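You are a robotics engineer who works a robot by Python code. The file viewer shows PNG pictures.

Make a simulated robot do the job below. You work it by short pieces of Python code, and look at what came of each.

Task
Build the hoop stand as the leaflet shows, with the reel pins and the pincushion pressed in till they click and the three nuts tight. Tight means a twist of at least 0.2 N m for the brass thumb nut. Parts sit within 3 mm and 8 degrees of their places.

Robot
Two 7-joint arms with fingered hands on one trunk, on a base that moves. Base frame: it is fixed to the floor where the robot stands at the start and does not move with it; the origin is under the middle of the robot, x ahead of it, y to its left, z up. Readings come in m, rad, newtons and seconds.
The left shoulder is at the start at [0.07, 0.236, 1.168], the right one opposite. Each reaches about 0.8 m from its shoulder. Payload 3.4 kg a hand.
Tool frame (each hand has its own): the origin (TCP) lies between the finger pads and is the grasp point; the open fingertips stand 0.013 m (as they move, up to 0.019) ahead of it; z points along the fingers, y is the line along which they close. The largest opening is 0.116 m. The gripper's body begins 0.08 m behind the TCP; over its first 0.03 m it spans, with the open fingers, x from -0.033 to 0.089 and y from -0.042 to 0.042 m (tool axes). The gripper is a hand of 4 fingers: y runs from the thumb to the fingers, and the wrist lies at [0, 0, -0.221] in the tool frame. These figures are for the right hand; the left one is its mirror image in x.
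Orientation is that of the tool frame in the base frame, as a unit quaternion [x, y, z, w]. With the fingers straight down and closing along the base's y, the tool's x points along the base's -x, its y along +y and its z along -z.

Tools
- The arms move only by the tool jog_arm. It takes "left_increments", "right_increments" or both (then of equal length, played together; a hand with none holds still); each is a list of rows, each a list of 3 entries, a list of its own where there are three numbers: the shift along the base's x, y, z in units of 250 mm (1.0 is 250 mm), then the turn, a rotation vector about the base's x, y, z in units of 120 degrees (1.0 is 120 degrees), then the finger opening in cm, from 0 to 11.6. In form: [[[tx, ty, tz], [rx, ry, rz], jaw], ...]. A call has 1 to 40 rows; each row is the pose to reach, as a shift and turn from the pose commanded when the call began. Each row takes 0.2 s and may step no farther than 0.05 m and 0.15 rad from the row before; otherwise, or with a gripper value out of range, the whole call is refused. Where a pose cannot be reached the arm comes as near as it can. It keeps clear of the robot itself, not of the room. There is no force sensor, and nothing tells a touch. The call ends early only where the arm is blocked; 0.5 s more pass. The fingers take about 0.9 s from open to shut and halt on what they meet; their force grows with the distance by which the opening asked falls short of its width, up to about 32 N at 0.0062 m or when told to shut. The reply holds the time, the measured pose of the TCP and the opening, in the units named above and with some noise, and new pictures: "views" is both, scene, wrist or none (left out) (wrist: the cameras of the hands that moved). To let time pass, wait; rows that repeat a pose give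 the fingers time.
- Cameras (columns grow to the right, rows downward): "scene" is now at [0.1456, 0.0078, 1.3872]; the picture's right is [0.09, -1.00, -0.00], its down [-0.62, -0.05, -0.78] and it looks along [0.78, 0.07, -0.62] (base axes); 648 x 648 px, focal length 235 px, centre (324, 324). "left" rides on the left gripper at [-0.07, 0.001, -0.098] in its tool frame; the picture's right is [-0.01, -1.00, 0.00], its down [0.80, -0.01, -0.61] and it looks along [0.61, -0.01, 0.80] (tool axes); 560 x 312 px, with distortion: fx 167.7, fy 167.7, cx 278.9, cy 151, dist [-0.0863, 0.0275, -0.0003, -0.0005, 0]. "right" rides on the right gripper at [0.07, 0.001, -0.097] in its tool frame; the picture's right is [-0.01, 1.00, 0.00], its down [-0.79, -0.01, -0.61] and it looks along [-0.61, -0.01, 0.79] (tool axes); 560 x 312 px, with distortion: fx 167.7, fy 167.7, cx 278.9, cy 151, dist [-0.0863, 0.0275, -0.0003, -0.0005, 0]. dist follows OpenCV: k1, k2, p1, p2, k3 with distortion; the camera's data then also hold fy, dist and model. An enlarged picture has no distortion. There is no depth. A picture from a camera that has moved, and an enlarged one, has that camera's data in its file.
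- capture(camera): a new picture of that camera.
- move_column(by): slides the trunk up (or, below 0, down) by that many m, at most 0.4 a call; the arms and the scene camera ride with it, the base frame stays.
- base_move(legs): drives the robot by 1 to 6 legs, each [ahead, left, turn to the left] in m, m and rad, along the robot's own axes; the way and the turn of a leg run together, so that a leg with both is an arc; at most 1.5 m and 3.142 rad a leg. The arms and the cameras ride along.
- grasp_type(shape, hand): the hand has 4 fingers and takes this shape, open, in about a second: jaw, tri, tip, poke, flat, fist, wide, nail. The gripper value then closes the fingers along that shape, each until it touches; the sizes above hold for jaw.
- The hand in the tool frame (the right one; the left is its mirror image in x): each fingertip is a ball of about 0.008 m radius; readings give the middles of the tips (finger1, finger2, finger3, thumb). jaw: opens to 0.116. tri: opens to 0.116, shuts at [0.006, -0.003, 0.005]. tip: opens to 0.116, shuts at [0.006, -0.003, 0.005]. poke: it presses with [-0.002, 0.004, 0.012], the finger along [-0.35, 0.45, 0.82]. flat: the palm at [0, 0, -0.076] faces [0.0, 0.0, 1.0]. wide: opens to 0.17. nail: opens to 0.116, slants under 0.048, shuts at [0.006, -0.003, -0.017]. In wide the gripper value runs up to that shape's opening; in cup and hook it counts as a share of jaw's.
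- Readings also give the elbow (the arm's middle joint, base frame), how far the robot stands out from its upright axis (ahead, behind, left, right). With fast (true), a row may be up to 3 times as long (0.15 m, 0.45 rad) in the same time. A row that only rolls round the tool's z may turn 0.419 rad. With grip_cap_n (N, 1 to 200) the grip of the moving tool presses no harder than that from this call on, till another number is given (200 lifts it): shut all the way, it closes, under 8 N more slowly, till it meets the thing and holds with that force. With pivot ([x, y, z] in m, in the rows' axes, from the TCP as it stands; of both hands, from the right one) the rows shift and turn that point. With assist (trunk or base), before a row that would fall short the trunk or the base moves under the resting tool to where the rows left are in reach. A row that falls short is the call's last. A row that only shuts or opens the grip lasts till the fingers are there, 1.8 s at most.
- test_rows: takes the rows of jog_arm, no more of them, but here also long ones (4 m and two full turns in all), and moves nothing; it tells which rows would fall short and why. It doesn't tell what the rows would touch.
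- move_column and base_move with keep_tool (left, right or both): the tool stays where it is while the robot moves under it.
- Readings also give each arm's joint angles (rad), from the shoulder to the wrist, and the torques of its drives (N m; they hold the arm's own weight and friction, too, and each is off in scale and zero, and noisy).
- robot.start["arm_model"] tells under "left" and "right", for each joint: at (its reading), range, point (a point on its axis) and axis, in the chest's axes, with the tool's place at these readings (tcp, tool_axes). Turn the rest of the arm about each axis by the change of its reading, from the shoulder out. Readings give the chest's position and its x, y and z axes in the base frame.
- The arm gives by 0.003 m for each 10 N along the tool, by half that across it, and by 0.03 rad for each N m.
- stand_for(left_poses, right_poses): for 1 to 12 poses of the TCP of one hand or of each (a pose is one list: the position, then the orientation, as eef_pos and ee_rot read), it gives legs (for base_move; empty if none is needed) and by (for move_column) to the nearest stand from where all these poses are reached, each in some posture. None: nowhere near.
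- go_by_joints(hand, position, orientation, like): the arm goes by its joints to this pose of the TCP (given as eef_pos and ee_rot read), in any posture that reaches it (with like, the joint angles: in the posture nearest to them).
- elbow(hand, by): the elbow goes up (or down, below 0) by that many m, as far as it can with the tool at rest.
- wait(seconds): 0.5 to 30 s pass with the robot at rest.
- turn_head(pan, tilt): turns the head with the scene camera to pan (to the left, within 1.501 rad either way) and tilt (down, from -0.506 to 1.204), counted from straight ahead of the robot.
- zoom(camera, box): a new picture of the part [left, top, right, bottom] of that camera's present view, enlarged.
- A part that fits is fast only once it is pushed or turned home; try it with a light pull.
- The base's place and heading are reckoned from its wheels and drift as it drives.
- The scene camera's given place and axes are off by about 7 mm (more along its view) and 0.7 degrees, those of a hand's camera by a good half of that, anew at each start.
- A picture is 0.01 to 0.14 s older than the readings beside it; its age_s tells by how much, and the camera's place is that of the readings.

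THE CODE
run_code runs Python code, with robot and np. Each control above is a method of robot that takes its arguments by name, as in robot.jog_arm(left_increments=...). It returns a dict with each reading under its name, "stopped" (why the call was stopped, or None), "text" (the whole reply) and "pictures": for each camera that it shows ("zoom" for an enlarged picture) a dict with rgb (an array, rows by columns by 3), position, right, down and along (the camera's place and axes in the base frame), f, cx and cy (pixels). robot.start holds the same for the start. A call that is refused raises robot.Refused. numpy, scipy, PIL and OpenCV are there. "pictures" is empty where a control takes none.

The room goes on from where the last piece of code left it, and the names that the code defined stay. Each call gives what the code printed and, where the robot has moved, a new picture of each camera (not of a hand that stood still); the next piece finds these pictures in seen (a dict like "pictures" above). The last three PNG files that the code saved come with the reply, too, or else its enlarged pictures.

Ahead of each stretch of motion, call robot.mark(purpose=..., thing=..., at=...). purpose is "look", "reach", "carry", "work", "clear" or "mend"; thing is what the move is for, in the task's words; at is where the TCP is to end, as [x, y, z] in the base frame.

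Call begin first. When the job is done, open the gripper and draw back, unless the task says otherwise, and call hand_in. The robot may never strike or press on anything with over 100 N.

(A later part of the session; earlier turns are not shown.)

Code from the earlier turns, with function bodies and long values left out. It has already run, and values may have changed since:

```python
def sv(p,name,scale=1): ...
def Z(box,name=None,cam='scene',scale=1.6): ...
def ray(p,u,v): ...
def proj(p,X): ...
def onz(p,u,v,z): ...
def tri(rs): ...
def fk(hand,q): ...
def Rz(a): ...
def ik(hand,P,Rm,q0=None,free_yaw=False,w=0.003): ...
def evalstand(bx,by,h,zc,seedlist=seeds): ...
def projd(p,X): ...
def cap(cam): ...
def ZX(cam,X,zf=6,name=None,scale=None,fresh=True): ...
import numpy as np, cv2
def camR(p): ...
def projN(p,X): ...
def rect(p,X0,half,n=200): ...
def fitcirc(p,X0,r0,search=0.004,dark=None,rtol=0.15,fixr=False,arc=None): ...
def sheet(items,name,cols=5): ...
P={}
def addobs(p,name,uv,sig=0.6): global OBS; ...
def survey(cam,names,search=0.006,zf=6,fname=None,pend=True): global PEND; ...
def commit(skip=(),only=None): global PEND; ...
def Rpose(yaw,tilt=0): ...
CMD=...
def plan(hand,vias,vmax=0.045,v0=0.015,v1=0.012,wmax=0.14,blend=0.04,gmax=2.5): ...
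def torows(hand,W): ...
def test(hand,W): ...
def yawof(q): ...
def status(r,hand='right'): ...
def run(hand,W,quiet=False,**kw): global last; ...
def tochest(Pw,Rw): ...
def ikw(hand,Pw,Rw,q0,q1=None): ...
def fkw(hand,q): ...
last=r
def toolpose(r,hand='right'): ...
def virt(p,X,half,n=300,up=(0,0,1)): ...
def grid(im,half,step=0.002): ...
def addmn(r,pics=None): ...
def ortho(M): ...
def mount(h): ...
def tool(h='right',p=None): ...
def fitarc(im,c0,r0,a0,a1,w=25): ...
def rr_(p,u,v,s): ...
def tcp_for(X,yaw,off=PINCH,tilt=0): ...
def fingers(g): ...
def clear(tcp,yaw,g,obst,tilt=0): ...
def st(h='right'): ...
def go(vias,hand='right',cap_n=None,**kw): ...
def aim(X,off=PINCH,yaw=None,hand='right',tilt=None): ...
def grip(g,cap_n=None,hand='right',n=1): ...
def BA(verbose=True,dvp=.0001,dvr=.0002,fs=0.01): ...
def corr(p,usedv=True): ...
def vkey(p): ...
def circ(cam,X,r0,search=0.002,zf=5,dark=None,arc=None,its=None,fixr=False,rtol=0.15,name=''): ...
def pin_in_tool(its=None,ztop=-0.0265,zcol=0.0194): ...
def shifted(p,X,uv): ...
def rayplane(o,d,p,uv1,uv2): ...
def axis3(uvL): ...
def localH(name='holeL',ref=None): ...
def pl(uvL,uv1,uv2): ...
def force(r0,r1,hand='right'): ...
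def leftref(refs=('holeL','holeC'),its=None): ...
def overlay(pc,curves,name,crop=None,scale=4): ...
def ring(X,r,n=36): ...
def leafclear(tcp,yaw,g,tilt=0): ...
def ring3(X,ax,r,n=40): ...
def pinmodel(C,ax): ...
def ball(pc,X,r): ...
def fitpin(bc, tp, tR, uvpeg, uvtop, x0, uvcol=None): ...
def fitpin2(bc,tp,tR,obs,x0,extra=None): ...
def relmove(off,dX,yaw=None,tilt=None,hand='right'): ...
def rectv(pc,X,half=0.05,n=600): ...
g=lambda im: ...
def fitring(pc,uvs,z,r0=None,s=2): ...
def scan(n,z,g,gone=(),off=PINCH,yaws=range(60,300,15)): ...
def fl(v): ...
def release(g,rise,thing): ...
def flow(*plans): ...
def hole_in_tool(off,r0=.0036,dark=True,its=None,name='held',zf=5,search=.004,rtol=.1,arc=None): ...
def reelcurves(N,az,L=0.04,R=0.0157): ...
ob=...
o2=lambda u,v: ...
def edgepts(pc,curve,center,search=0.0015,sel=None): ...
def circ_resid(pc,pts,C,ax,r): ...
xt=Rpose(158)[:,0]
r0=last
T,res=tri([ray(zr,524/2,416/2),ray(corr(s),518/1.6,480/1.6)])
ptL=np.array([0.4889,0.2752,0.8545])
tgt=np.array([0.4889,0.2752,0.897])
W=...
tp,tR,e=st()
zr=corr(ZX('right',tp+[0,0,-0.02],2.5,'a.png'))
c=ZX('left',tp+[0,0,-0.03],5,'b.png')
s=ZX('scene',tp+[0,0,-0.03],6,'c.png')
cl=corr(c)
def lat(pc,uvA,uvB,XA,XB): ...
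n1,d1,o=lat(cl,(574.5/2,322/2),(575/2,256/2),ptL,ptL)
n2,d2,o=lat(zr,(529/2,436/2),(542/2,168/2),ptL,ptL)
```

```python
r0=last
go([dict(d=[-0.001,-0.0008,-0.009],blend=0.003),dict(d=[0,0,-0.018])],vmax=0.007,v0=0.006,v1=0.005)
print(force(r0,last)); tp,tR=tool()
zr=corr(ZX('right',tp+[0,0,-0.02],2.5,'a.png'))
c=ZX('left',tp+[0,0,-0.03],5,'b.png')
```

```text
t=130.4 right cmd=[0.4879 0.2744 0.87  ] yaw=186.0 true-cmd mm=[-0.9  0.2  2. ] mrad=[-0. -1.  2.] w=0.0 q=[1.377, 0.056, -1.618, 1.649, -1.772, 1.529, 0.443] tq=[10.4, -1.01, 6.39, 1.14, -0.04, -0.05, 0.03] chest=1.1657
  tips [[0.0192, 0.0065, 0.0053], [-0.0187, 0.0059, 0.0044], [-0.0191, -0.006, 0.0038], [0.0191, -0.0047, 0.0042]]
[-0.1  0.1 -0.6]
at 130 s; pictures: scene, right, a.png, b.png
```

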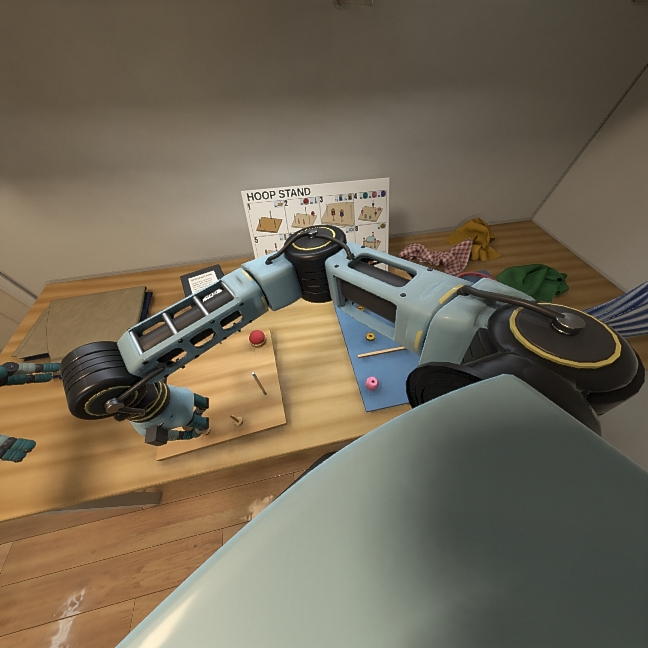

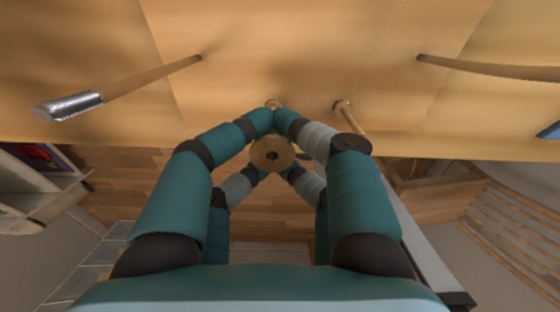

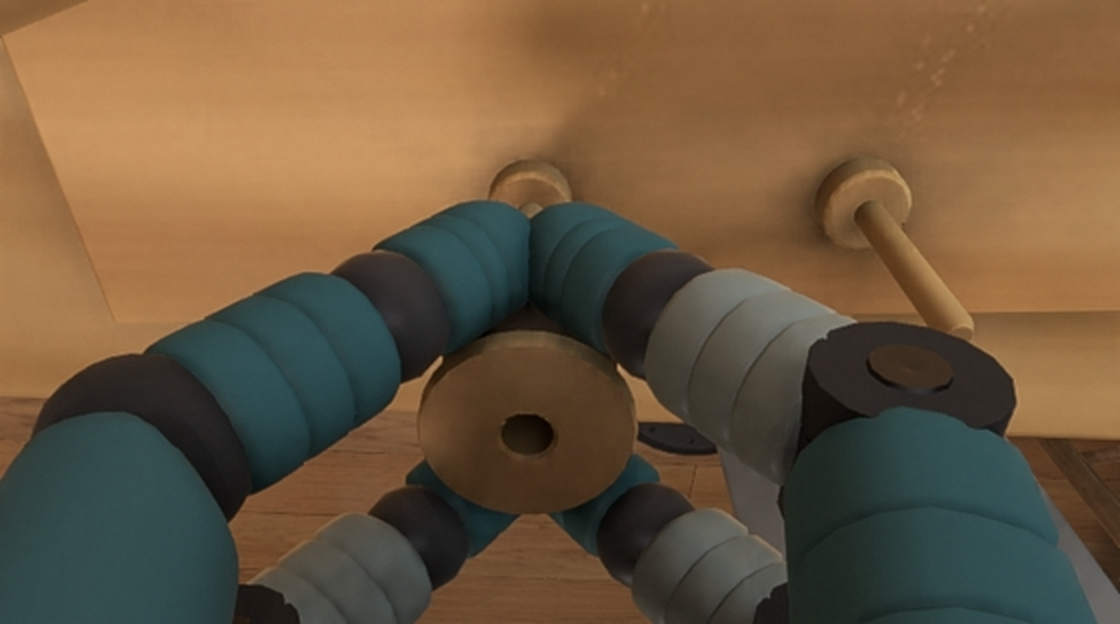

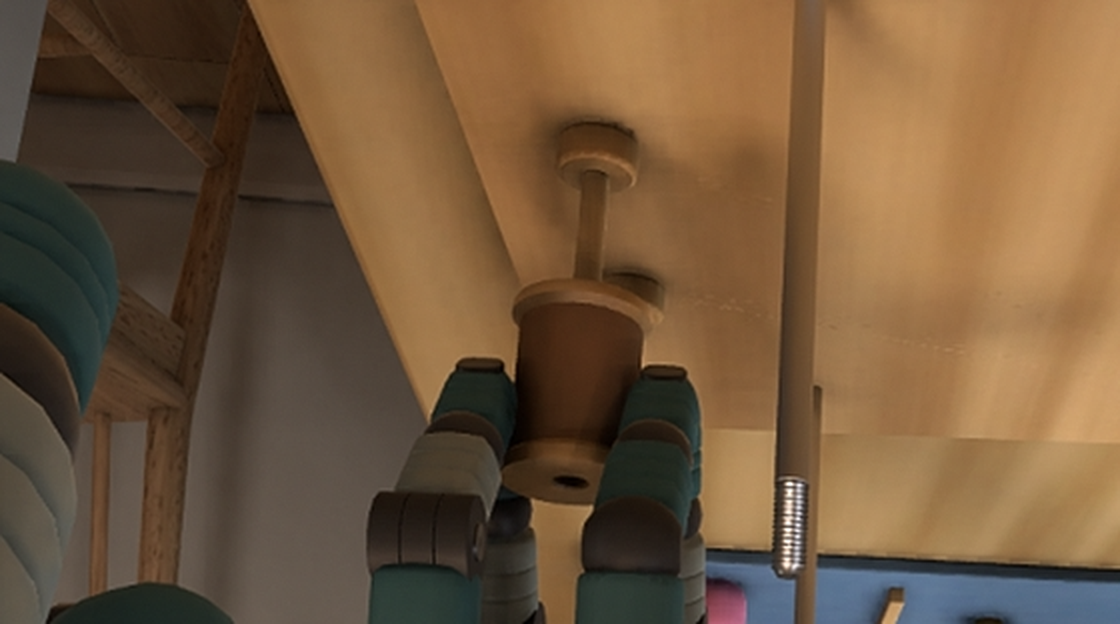

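```python
go([dict(d=[0.0003,0,-0.0325])],vmax=0.012,v0=0.008,v1=0.005)
print(force(r0,last))
robot.mark(purpose="clear",thing="brown reel",at=[0.488,0.2744,0.90])
grip(2.6)
tp,tR=tool(); c=ZX('left',tp,5,'b.png')
Bl=np.array([0.738,-0.3555,0.829])
W=plan('right',[dict(d=[0,0,0.075],blend=0.025),dict(p=[0.50,0.20,0.975],blend=0.05),dict(p=[0.58,0.02,0.975],yaw=180,g=3.0,blend=0.08),dict(p=[0.725,-0.33,0.93],yaw=170,blend=0.05),dict(p=Bl+[0,0,0.033])],v0=0.01)
print(len(W),[min(clear(w[:3],w[3],w[5]/100,ob,w[4]).values()) for w in W]); test('right',W)
```

```text
t=131.7 right cmd=[0.4882 0.2744 0.8375] yaw=186.0 true-cmd mm=[0.9 1.1 0.4] mrad=[-1. -2.  2.] w=0.0 q=[1.33, 0.047, -1.67, 1.611, -1.82, 1.471, 0.428] tq=[9.8, -1.18, 5.73, 1.51, -0.09, -0.14, 0.07] chest=1.1657
  tips [[0.0192, 0.0065, 0.0053], [-0.0187, 0.0059, 0.0044], [-0.0191, -0.006, 0.0038], [0.0191, -0.0047, 0.0042]]
[-0.5  0.5 -2.5]
t=132.6 right cmd=[0.4882 0.2744 0.8375] yaw=186.0 true-cmd mm=[-0.2 -0.9  0.8] mrad=[-0.  0.  1.] w=0.0269 q=[1.33, 0.049, -1.67, 1.613, -1.82, 1.471, 0.429] tq=[10.54, -1.55, 6.41, 0.99, -0.02, -0.01, 0.0] chest=1.1657
  tips [[0.0185, 0.0213, 0.0052], [-0.0196, 0.0209, 0.0036], [-0.0187, -0.0201, 0.0031], [0.0191, -0.021, 0.0041]]
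21 [22.4, 22.4, 35.4, 68.7, 49.1, 41.9, 41.1, 59.1, 88.2, 124.6, 161.9, 199.6, 239.4, 280.8, 323.1, 364.8, 399.9, 426.4, 437.7, 441.4, 444.5]
every row is in reach
right fingertips at the last pose, as now bent (base frame): [[0.753, -0.379, 0.857], [0.716, -0.373, 0.858], [0.723, -0.332, 0.858], [0.76, -0.338, 0.858]]
at 133 s; pictures: scene, right, b.png
```

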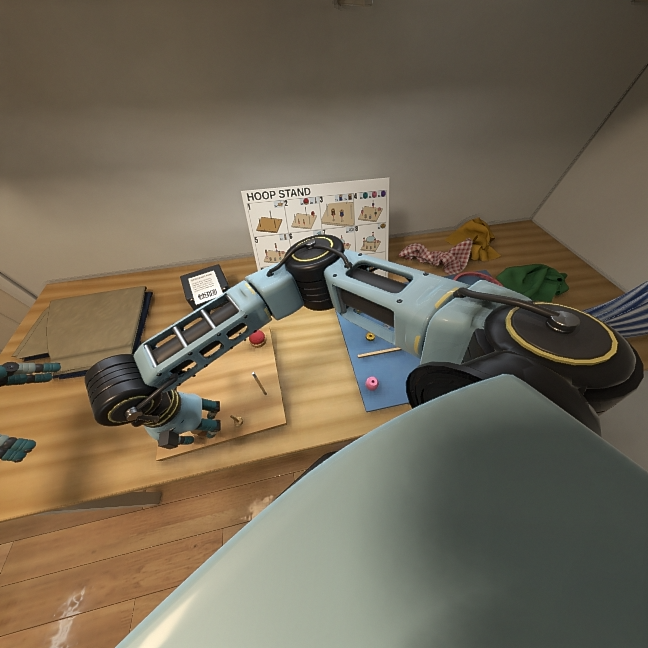

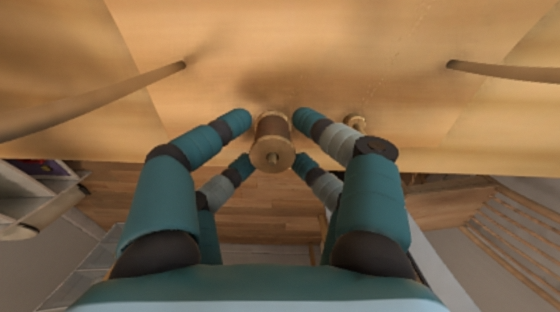

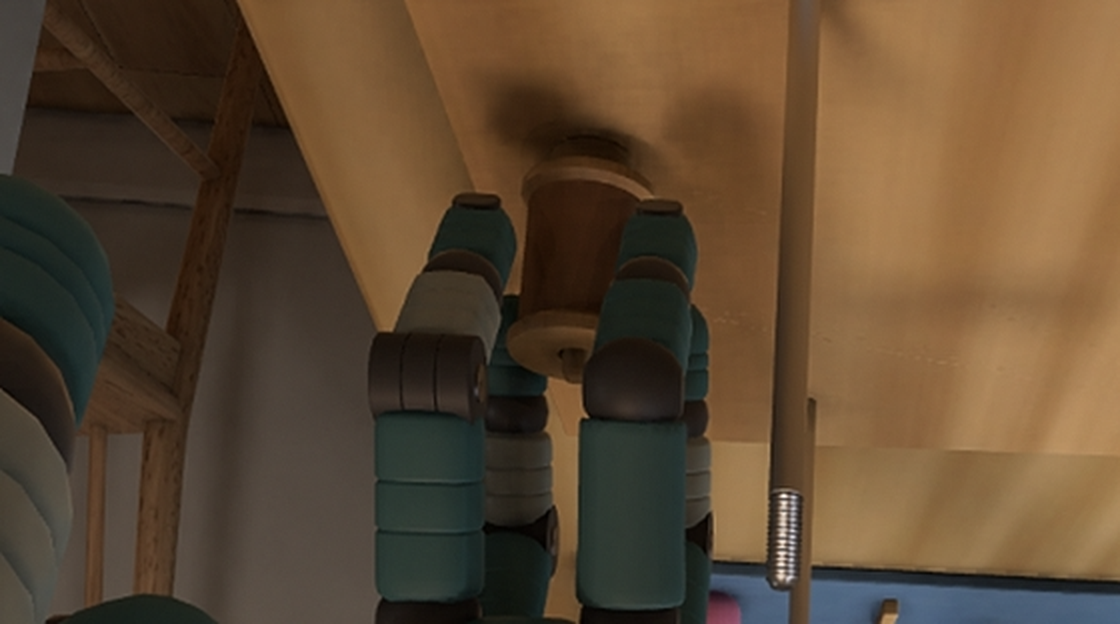

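```python
robot.mark(purpose="reach",thing="blue reel",at=[0.738,-0.3555,0.818])
run('right',W,quiet=True); tp,tR,e=st()
its=[]
C,rr,zz=circ('right',Bl,0.0042,0.004,5,its=its,name='blue hole')
C2,rr2,zz=circ('right',Bl,0.015,0.004,4,its=its,name='blue rim')
sheet(its,'a.png'); s=ZX('scene',[0.49,0.24,0.83],6,'b.png')
```

```text
t=138.2 right cmd=[ 0.738  -0.3555  0.862 ] yaw=170.0 true-cmd mm=[ 0.8  0.9 -0.5] mrad=[-2.  1. -1.] w=0.0309 q=[1.335, 1.976, -1.662, 1.775, -1.543, 1.253, -1.087] tq=[1.65, 1.87, 6.39, -0.28, -0.01, 0.01, 0.07] chest=1.1622
  tips [[0.0182, 0.0228, 0.0048], [-0.0196, 0.0238, 0.004], [-0.0203, -0.0224, 0.0038], [0.0197, -0.0229, 0.0048]]
blue hole [ 0.7391 -0.3554  0.829 ] r 3.78 [0.05 0.9 ]
blue rim [ 0.7397 -0.356   0.829 ] r 15.07 [0.13 1.  ]
at 138 s; pictures: scene, right, a.png, b.png
```

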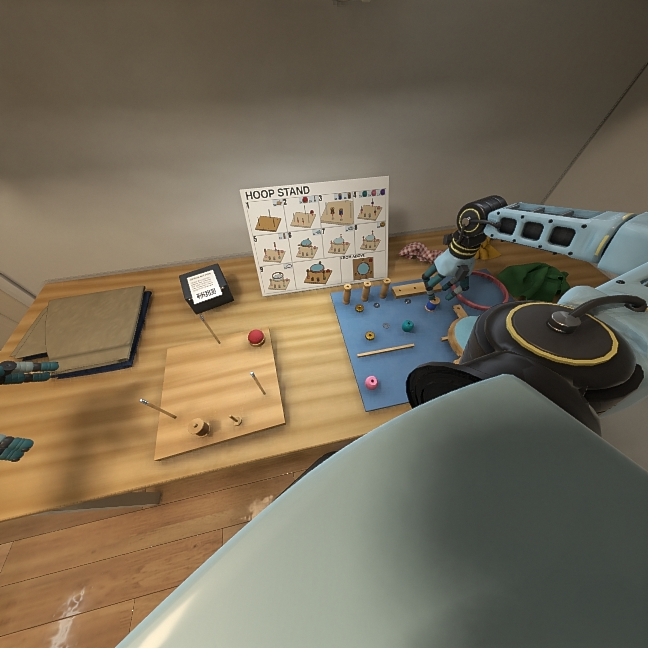

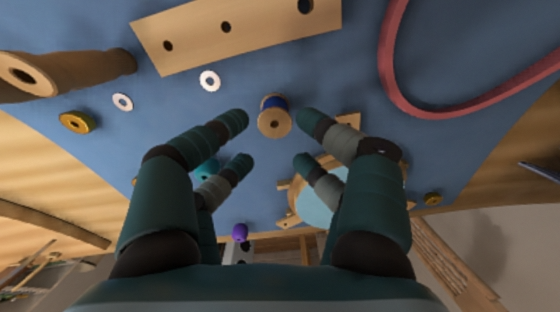

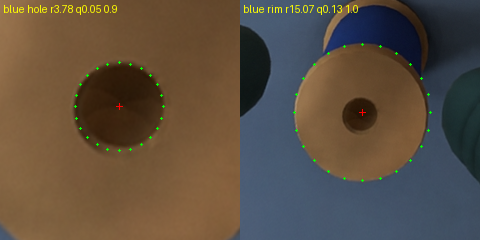

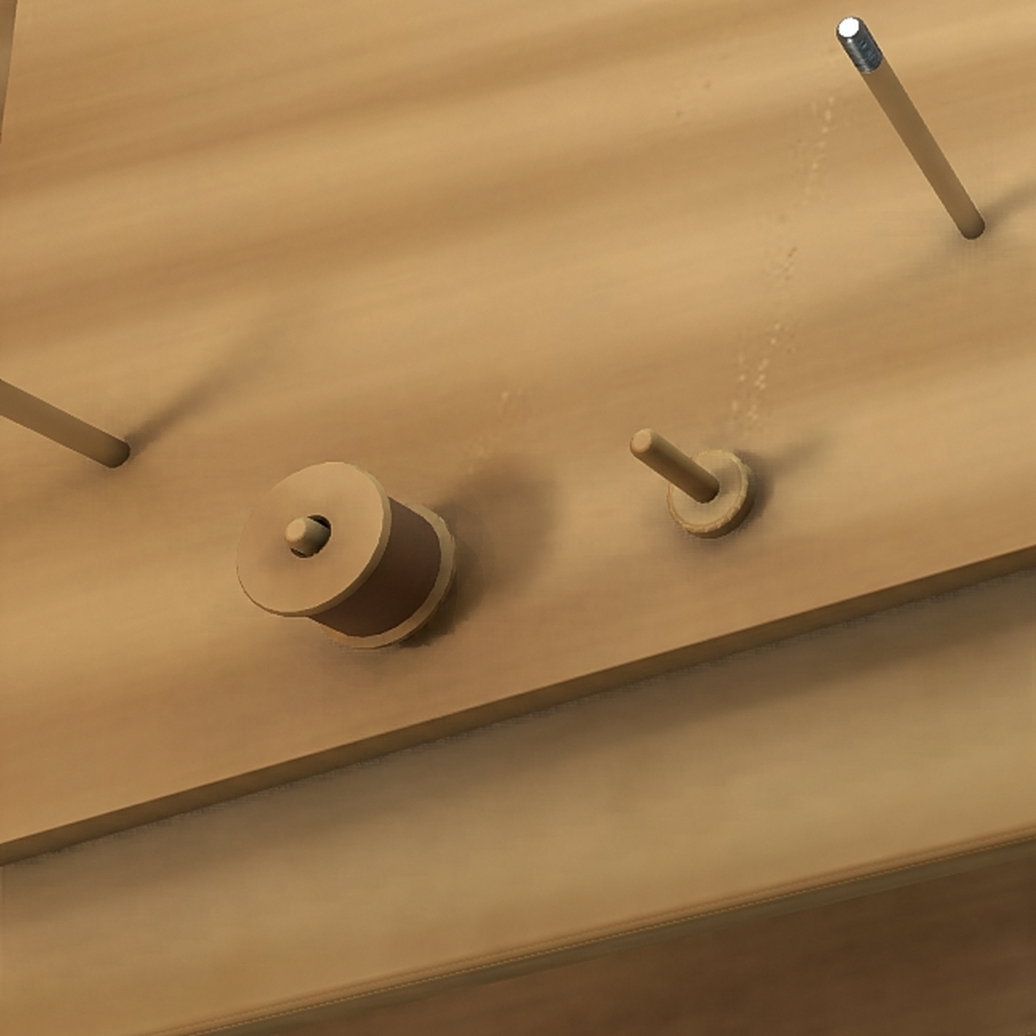

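```python
Tg=aim([0.739,-0.3554,0.8175],np.zeros(3))
go([dict(p=Tg,g=2.6)],v0=0.012,v1=0.008)
grip(0.0,cap_n=6)
tp,tR=tool(); zr=corr(ZX('right',tp+[0,0,-0.02],2.5,'a.png'))
```

```text
t=139.4 right cmd=[ 0.7382 -0.3563  0.818 ] yaw=170.0 true-cmd mm=[ 0.9 -0.4  1.3] mrad=[-2.  3. -3.] w=0.0257 q=[1.292, 1.913, -1.759, 1.717, -1.541, 1.112, -1.089] tq=[1.69, 2.46, 5.67, -0.38, -0.06, -0.11, 0.05] chest=1.1622
  tips [[0.0195, 0.0213, 0.0043], [-0.019, 0.021, 0.0048], [-0.0199, -0.0211, 0.0032], [0.0174, -0.0213, 0.0056]]
t=141.1 right cmd=[ 0.7382 -0.3563  0.818 ] yaw=170.0 true-cmd mm=[ 0.9 -0.4  1.1] mrad=[-2.  2. -2.] w=0.0002 q=[1.292, 1.913, -1.759, 1.719, -1.543, 1.11, -1.087] tq=[2.11, 2.6, 6.11, -0.49, 0.01, -0.07, 0.01] chest=1.1622
  tips [[0.0197, 0.0087, 0.0045], [-0.0189, 0.0047, 0.0043], [-0.0193, -0.0075, 0.0042], [0.019, -0.0042, 0.0049]]
at 141 s; pictures: scene, right, a.png
```

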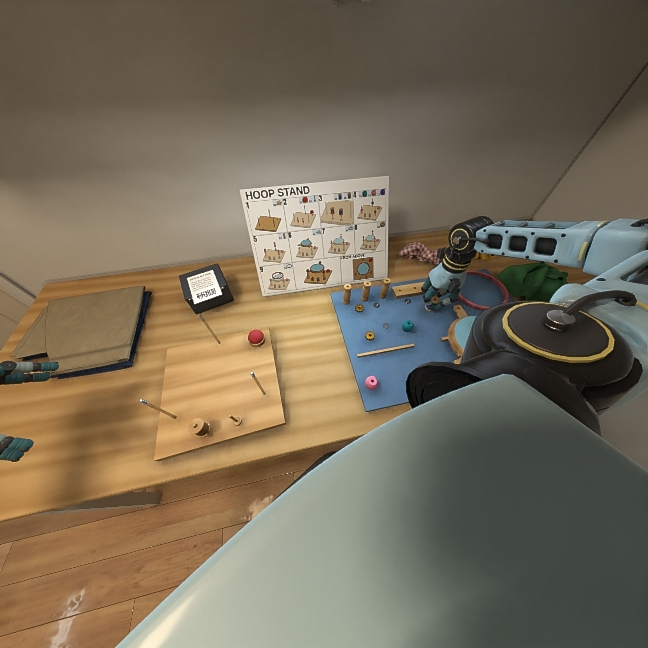

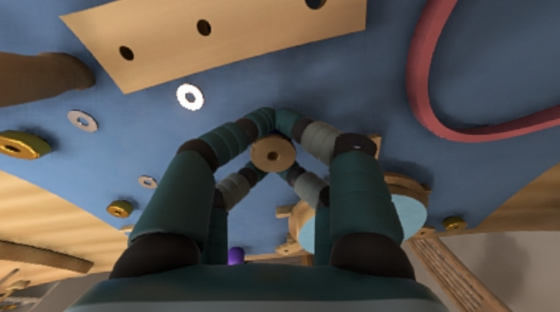

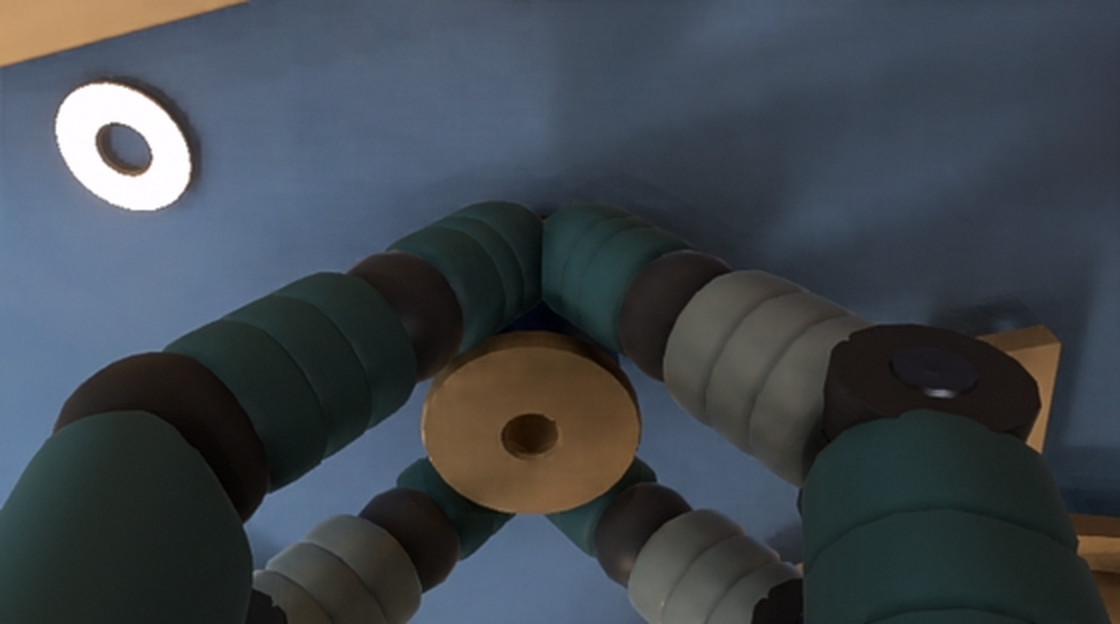

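```python
ptR=np.array([0.4948,0.2053,0.8545])
W=plan('right',[dict(d=[0,0.0,0.08],blend=0.04),dict(p=[0.60,0.02,0.975],yaw=180,blend=0.08),dict(p=[0.4943,0.205,0.975],yaw=186,blend=0.035),dict(p=[0.4943,0.205,0.894])],vmax=0.042,v0=0.01,v1=0.008)
def partclear(W,off,rad,obst):
    out=[]
    for w in W:
        X=w[:3]+Rpose(w[3],w[4])@np.array(off)
        out.append(round(min(np.hypot(max(0,np.hypot(X[0]-x,X[1]-y)-r-rad),max(0,X[2]-top)) for x,y,r,top in obst.values())*1000))
    return out
ob.update({k:(P[k][0],P[k][1],0.012,0.858) for k in ('sp1','sp2','sp3')})
print(len(W),[min(clear(w[:3],w[3],w[5]/100,ob,w[4]).values()) for w in W],partclear(W,[0,0,0.034],0.015,ob)); test('right',W)
robot.mark(purpose="carry",thing="blue reel",at=[0.4943,0.205,0.8375])
run('right',W,quiet=True); tp,tR,e=st()
zr=corr(ZX('right',tp+[0,0,-0.02],2.5,'a.png'))
c=ZX('left',tp+[0,0,-0.03],6,'b.png')
```

```text
22 [85.9, 92.1, 102.6, 95.0, 85.7, 90.7, 107.7, 119.5, 134.1, 149.5, 169.2, 152.0, 121.0, 89.9, 62.3, 43.7, 41.3, 54.3, 54.3, 43.0, 35.1, 30.4] [120, 120, 115, 98, 88, 91, 107, 119, 134, 148, 169, 163, 124, 85, 49, 23, 24, 49, 62, 62, 62, 62]
every row is in reach
right fingertips at the last pose, as now bent (base frame): [[0.514, 0.199, 0.89], [0.476, 0.198, 0.89], [0.475, 0.21, 0.89], [0.513, 0.211, 0.889]]
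t=146.8 right cmd=[0.4943 0.205  0.894 ] yaw=186.0 true-cmd mm=[-0.1 -0.1 -0.1] mrad=[-4.  1.  1.] w=0.0002 q=[1.424, 0.288, -1.592, 1.976, -1.726, 1.571, 0.531] tq=[9.63, -0.45, 6.09, 1.05, -0.05, -0.03, 0.02] chest=1.1611
  tips [[0.0197, 0.0088, 0.0048], [-0.0189, 0.0047, 0.0043], [-0.0193, -0.0075, 0.0042], [0.0188, -0.0028, 0.0049]]
at 147 s; pictures: scene, right, a.png, b.png
```

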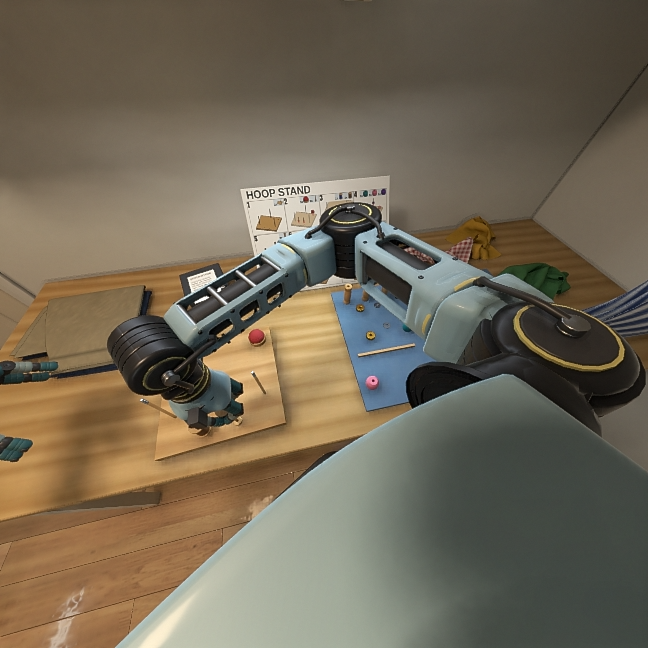

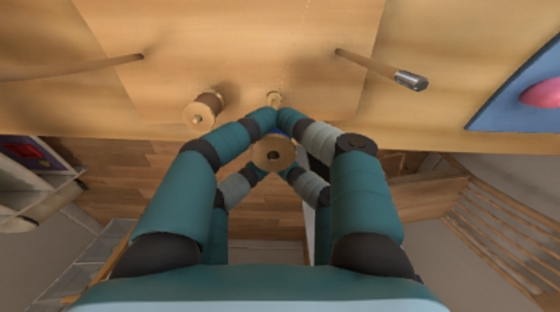

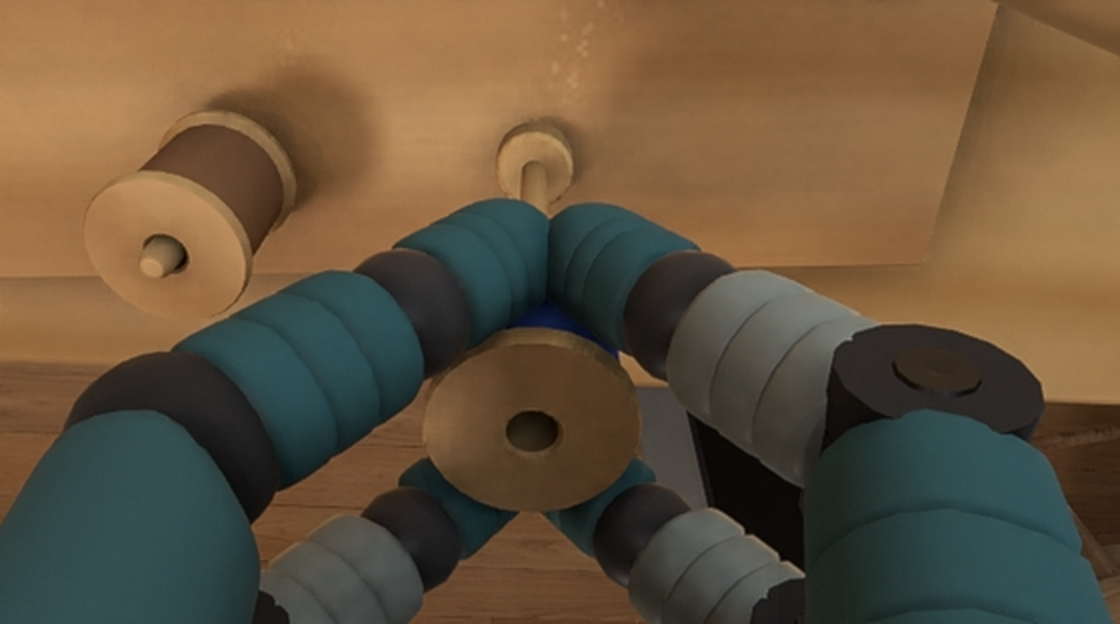

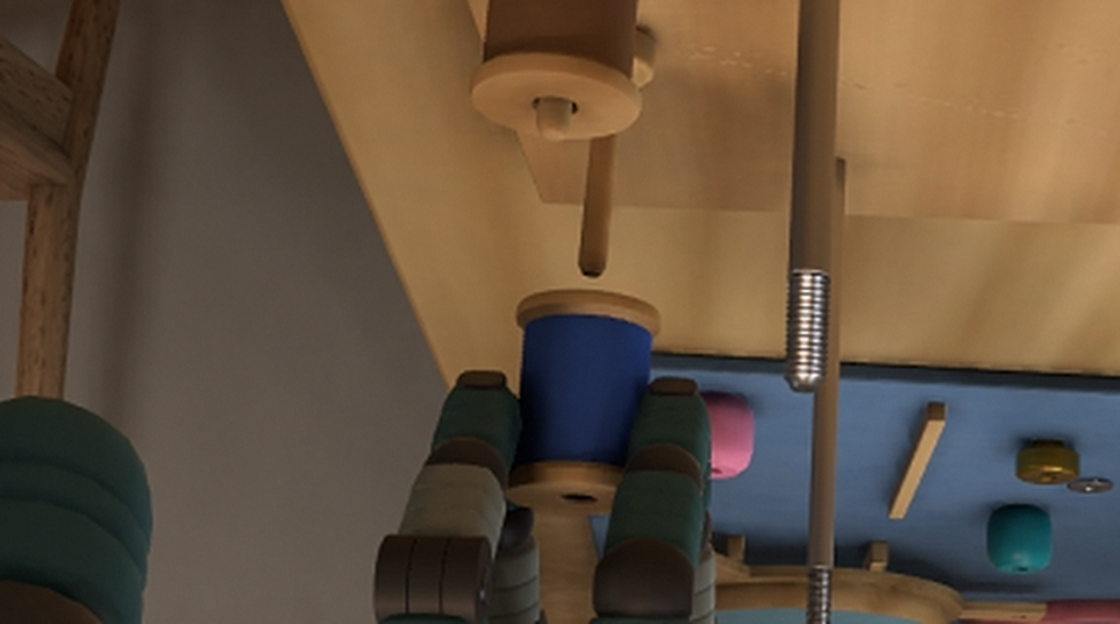

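```python
cl=corr(c)
n1,d1,o1=lat(cl,(589/2,320/2),(592/2,266/2),ptR,ptR); n2,d2,o2_=lat(zr,(533/2,431/2),(535/2,165/2),ptR,ptR)
dxy=-np.linalg.solve(np.array([n1[:2],n2[:2]]),[d1,d2]); print(d1,d2,dxy,o1)
assert np.abs(dxy).max()<0.0015
r0=last
go([dict(d=[*dxy,-0.007],blend=0.003),dict(d=[0,0,-0.018])],vmax=0.007,v0=0.006,v1=0.005)
f=force(r0,last); print(f)
c=ZX('left',tp+[0,0,-0.05],6,'b.png')
zr2=corr(ZX('right',tool()[0]+[0,0,-0.02],2.5,'a.png'))
```

```text
0.00018036419065610757 0.0009373916009950988 [-0.0002  0.0009] [array([0.4936, 0.2053, 0.8666]), array([0.4934, 0.2053, 0.8545])]
t=148.3 right cmd=[0.4941 0.2059 0.869 ] yaw=186.0 true-cmd mm=[-0.3 -1.2  0.9] mrad=[-3.  1.  1.] w=0.0002 q=[1.388, 0.284, -1.635, 1.957, -1.778, 1.531, 0.524] tq=[9.6, -0.56, 6.12, 1.27, -0.07, -0.06, 0.05] chest=1.1611
  tips [[0.0197, 0.0088, 0.0048], [-0.0189, 0.0047, 0.0043], [-0.0193, -0.0075, 0.0042], [0.0188, -0.0028, 0.0049]]
[-0.1  0.1  0.1]
at 148 s; pictures: scene, right, b.png, a.png
```

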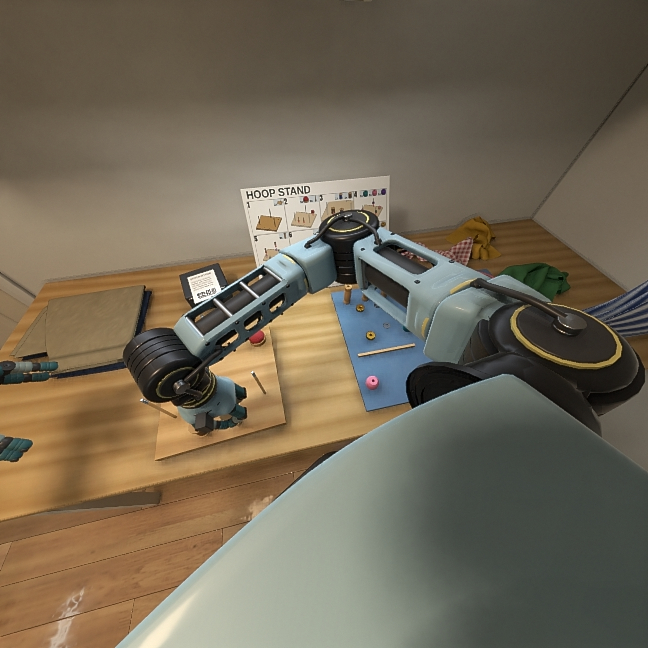

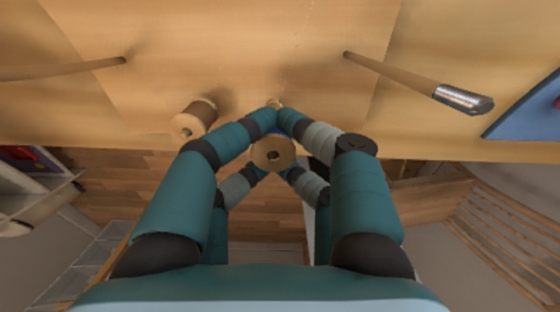

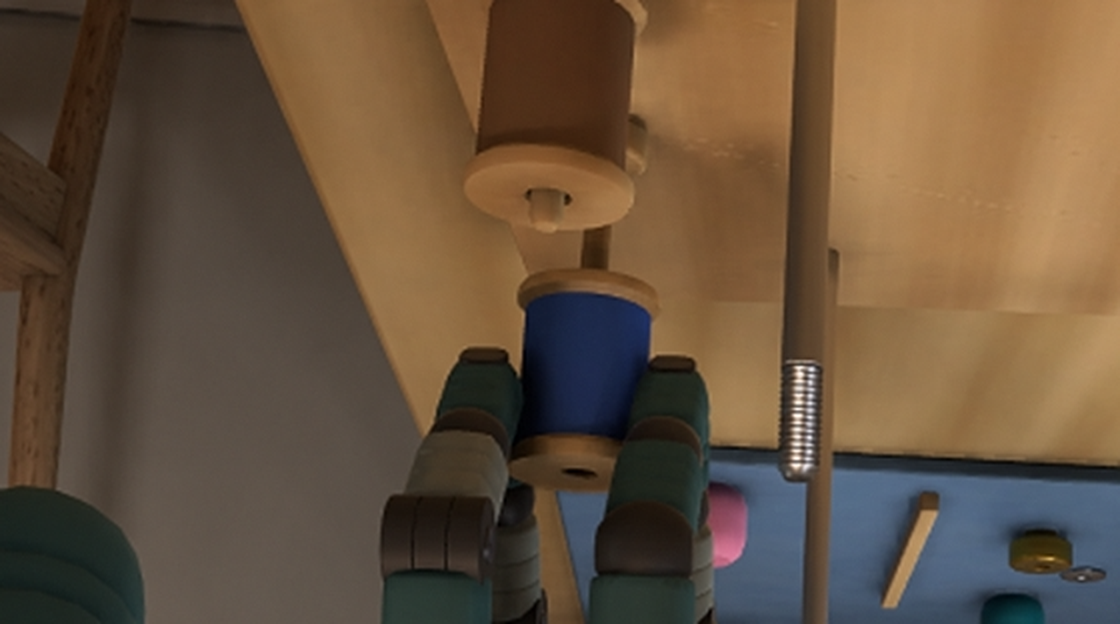

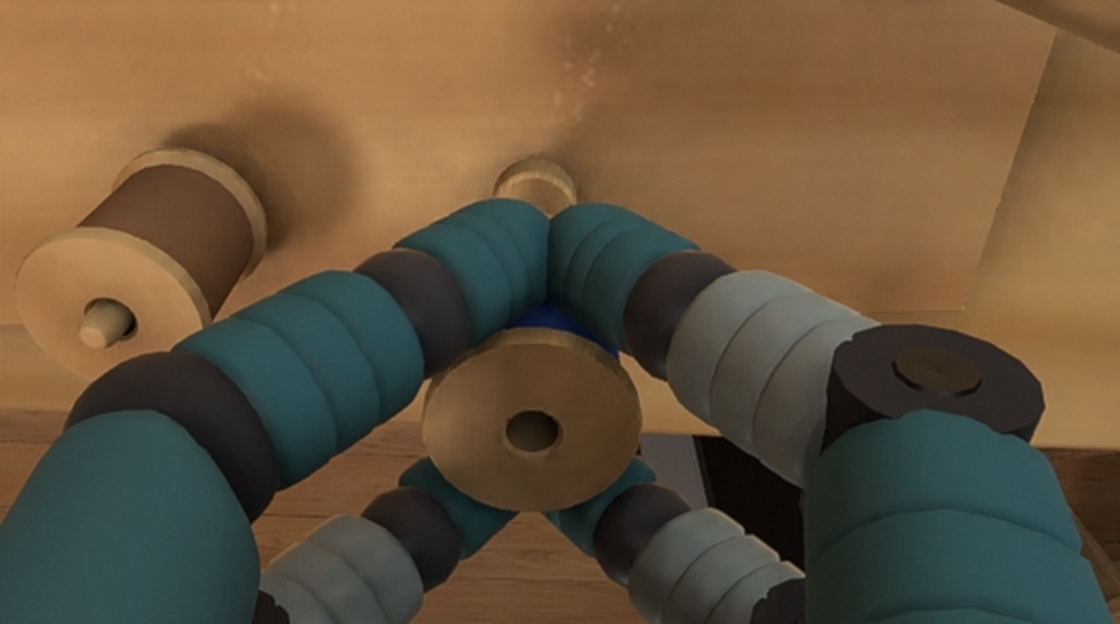

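```python
go([dict(d=[0.0002,0,-0.0315])],vmax=0.012,v0=0.008,v1=0.005)
print(force(r0,last))
robot.mark(purpose="clear",thing="blue reel",at=[0.4943,0.2059,0.9375])
grip(2.6)
r=robot.move_column(by=0.10); last=r; print(r['text'])
```

```text
t=149.5 right cmd=[0.4943 0.2059 0.8375] yaw=186.0 true-cmd mm=[ 1.  -0.3  0.5] mrad=[-4.  1.  1.] w=0.0002 q=[1.34, 0.278, -1.691, 1.922, -1.841, 1.48, 0.511] tq=[9.05, -1.49, 5.61, 0.98, -0.07, -0.11, -0.04] chest=1.1612
  tips [[0.0197, 0.0088, 0.0048], [-0.0189, 0.0047, 0.0043], [-0.0193, -0.0075, 0.0042], [0.0188, -0.0028, 0.0049]]
[-0.4  0.4 -1.7]
t=150.5 right cmd=[0.4943 0.2059 0.8375] yaw=186.0 true-cmd mm=[ 1.1 -0.1  0.2] mrad=[-4.  1.  2.] w=0.0258 q=[1.34, 0.278, -1.691, 1.922, -1.843, 1.48, 0.511] tq=[10.08, -0.93, 6.26, 1.43, -0.02, -0.02, 0.04] chest=1.1611
  tips [[0.0192, 0.021, 0.0046], [-0.0198, 0.0209, 0.0052], [-0.0191, -0.0215, 0.0055], [0.0189, -0.0207, 0.0039]]
time_s: 152.3
left_eef_pos: [0.529, 0.4903, 1.0593]
left_ee_rot: [0.731, -0.612, 0.231, 0.195]
left_gripper_width: 0.1157
left_shape: jaw
left_fingertips: [[-0.0187, 0.0661, 0.005], [0.0192, 0.0663, 0.005], [0.0185, -0.0662, 0.0051], [-0.0194, -0.0664, 0.0052]]
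left_joint angles: [1.344, 0.951, -1.292, 1.312, -1.108, 1.62, 0.03]
left_joint torques: [11.55, 1.83, 5.87, 0.92, 0.46, -0.04, -0.07]
left_elbow: [0.2108, 0.5291, 1.2291]
right_eef_pos: [0.4949, 0.2062, 0.937]
right_ee_rot: [0.999, 0.052, -0.002, 0.002]
right_gripper_width: 0.0263
right_shape: tri
right_fingertips: [[0.0192, 0.021, 0.0046], [-0.0198, 0.0209, 0.0052], [-0.0191, -0.0215, 0.0055], [0.0189, -0.0207, 0.0039]]
right_joint angles: [1.347, 0.276, -1.705, 1.916, -1.84, 1.464, 0.511]
right_joint torques: [9.71, -0.71, 6.07, 1.61, -0.07, -0.03, 0.02]
right_elbow: [0.6451, -0.0577, 1.2008]
trunk travel left (down, up): [-0.77, 0.17]
robot x, y, heading: [0.2161, 0.0229, 0.522]
stands out: [0.598, 0.263, 0.511, 0.336]
chest position: [0.2171, 0.0267, 1.2631]
chest axes: [[0.8689, 0.4949, -0.0028], [-0.4949, 0.8689, -0.0012], [0.0018, 0.0024, 1.0]]
head pan, tilt: [-0.681, 0.948]
at 152 s; pictures: scene, right, left
```

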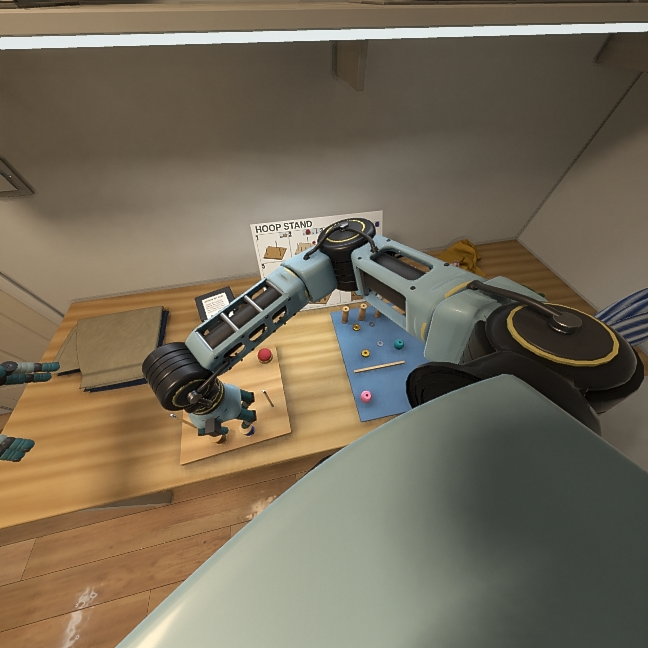

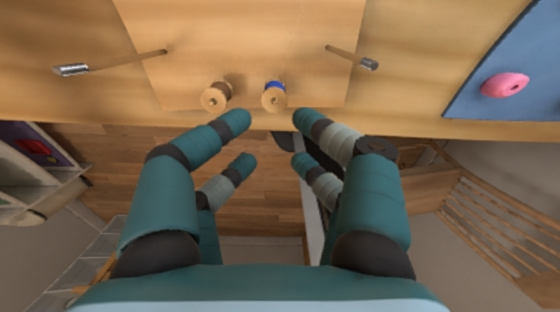

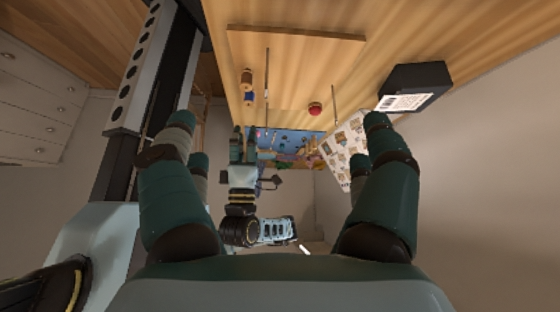

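```python
for h in CMD: CMD[h]['p']=CMD[h]['p']+[0,0,0.10]
def run2(WR,WL,**kw):
    global last
    n=max(len(WR),len(WL)); pad=lambda W:np.vstack([W]+[W[-1:]]*(n-len(W)))
    WR,WL=pad(np.array(WR)),pad(np.array(WL)); assert n<=40
    r=robot.jog_arm(right_increments=torows('right',WR),left_increments=torows('left',WL),**kw); last=r
    for h,W in (('right',WR),('left',WL)):
        w=W[-1]; CMD[h]=dict(p=w[:3].copy(),yaw=float(w[3]),tilt=float(w[4]),g=float(w[5]))
    if r['stopped']: print('STOPPED',r['text']); raise RuntimeError('stopped')
    return r
Pk=np.array([0.532,-0.110,0.8165])
WR=plan('right',[dict(p=[0.51,0.18,0.975],blend=0.03),dict(p=[0.59,0.06,0.965],g=3.0,blend=0.05),dict(p=[0.575,-0.07,0.875],blend=0.04),dict(p=Pk+[0,0,0.03])],v0=0.012)
WL=plan('left',[dict(p=[0.59,0.49,0.97])],vmax=0.02)
print(len(WR),len(WL),[min(clear(w[:3],w[3],w[5]/100,ob,w[4]).values()) for w in WR]); test('right',WR); test('left',WL)
sh=np.array([0.395,-0.145,1.268]); print(np.linalg.norm(WR[:,:3]+[0,0,0.221]-sh,axis=1).round(3))
ZX('left',Pk,6,'a.png'); ZX('scene',Pk,6,'b.png');
```

```text
12 6 [38.1, 38.8, 40.2, 39.3, 52.0, 79.0, 100.6, 128.0, 156.1, 175.0, 187.9, 197.3]
every row is in reach
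right fingertips at the last pose, as now bent (base frame): [[0.553, -0.129, 0.841], [0.515, -0.133, 0.841], [0.511, -0.091, 0.841], [0.549, -0.087, 0.842]]
every row is in reach
left fingertips at the last pose, as now bent (base frame): [[0.522, 0.491, 0.955], [0.527, 0.46, 0.977], [0.657, 0.483, 0.977], [0.652, 0.514, 0.955]]
[0.37  0.354 0.333 0.314 0.298 0.282 0.268 0.26  0.257 0.252 0.247 0.245]
at 152 s; pictures: scene, a.png, b.png
```

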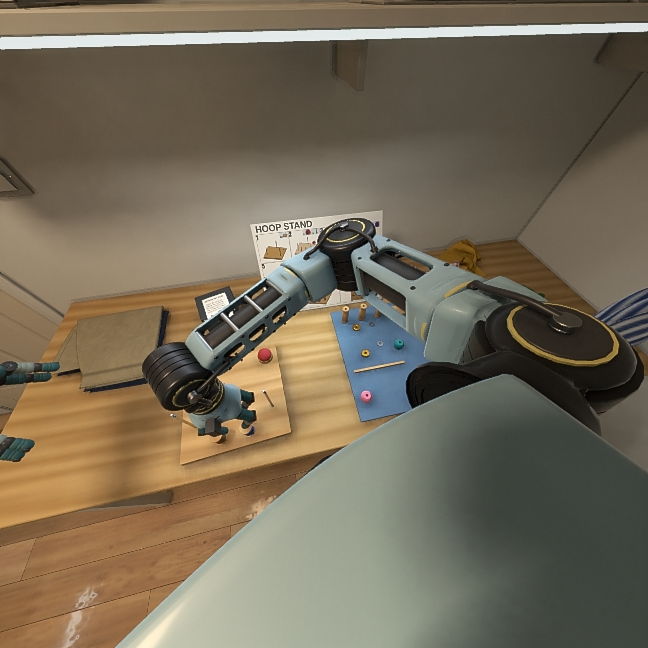

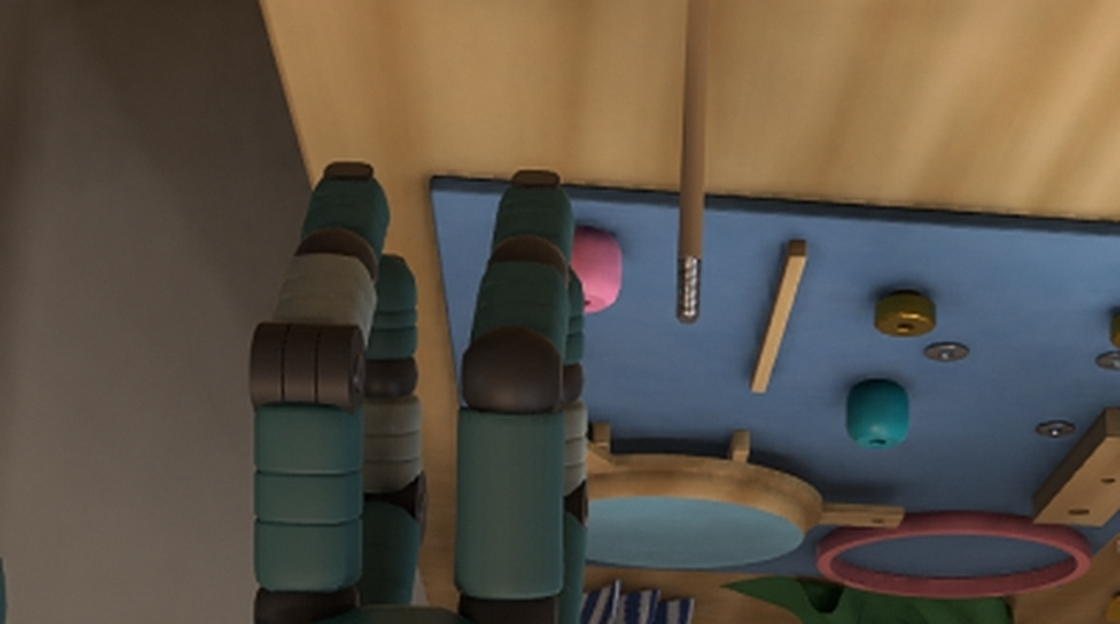

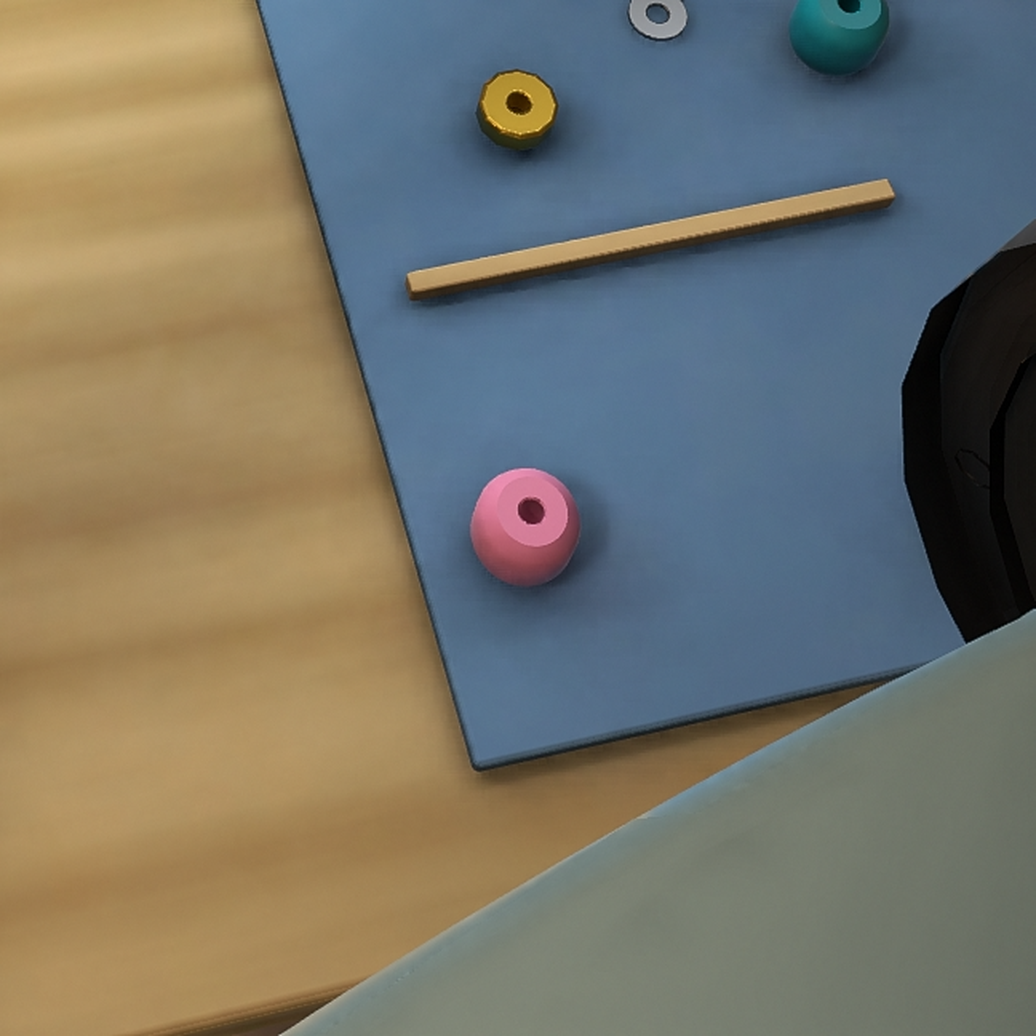

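```python
robot.mark(purpose="reach",thing="pink bead",at=[0.532,-0.110,0.8045])
WL=plan('left',[dict(p=[0.59,0.49,0.97])],vmax=0.011,v0=0.008,v1=0.008)
run2(WR,WL); tp,tR,e=st()
its=[]
C,rr,zz=circ('right',Pk,0.0038,0.004,5,its=its,name='hole')
C2,rr2,zz=circ('right',C,0.0088,0.002,5,its=its,name='flat')
sheet(its,'a.png')
sz=corr(ZX('scene',Pk,6,'b.png'))
```

```text
t=156.0 right cmd=[ 0.532  -0.11    0.8465] yaw=186.0 true-cmd mm=[ 1.5 -0.9  0.1] mrad=[-2.  2.  1.] w=0.0291 q=[1.031, 1.511, -1.99, 2.489, -2.431, 1.08, 0.056] tq=[3.22, 2.7, 2.98, 3.13, -0.01, 0.03, 0.08] chest=1.2626
  tips [[0.0196, 0.0231, 0.0056], [-0.019, 0.0234, 0.005], [-0.0189, -0.0232, 0.0047], [0.019, -0.0233, 0.0054]]
hole [ 0.5336 -0.1099  0.8165] r 3.62 [0.04 0.92]
flat [ 0.5333 -0.11    0.8165] r 9.94 [0.05 0.93]
at 156 s; pictures: scene, right, left, a.png, b.png
```

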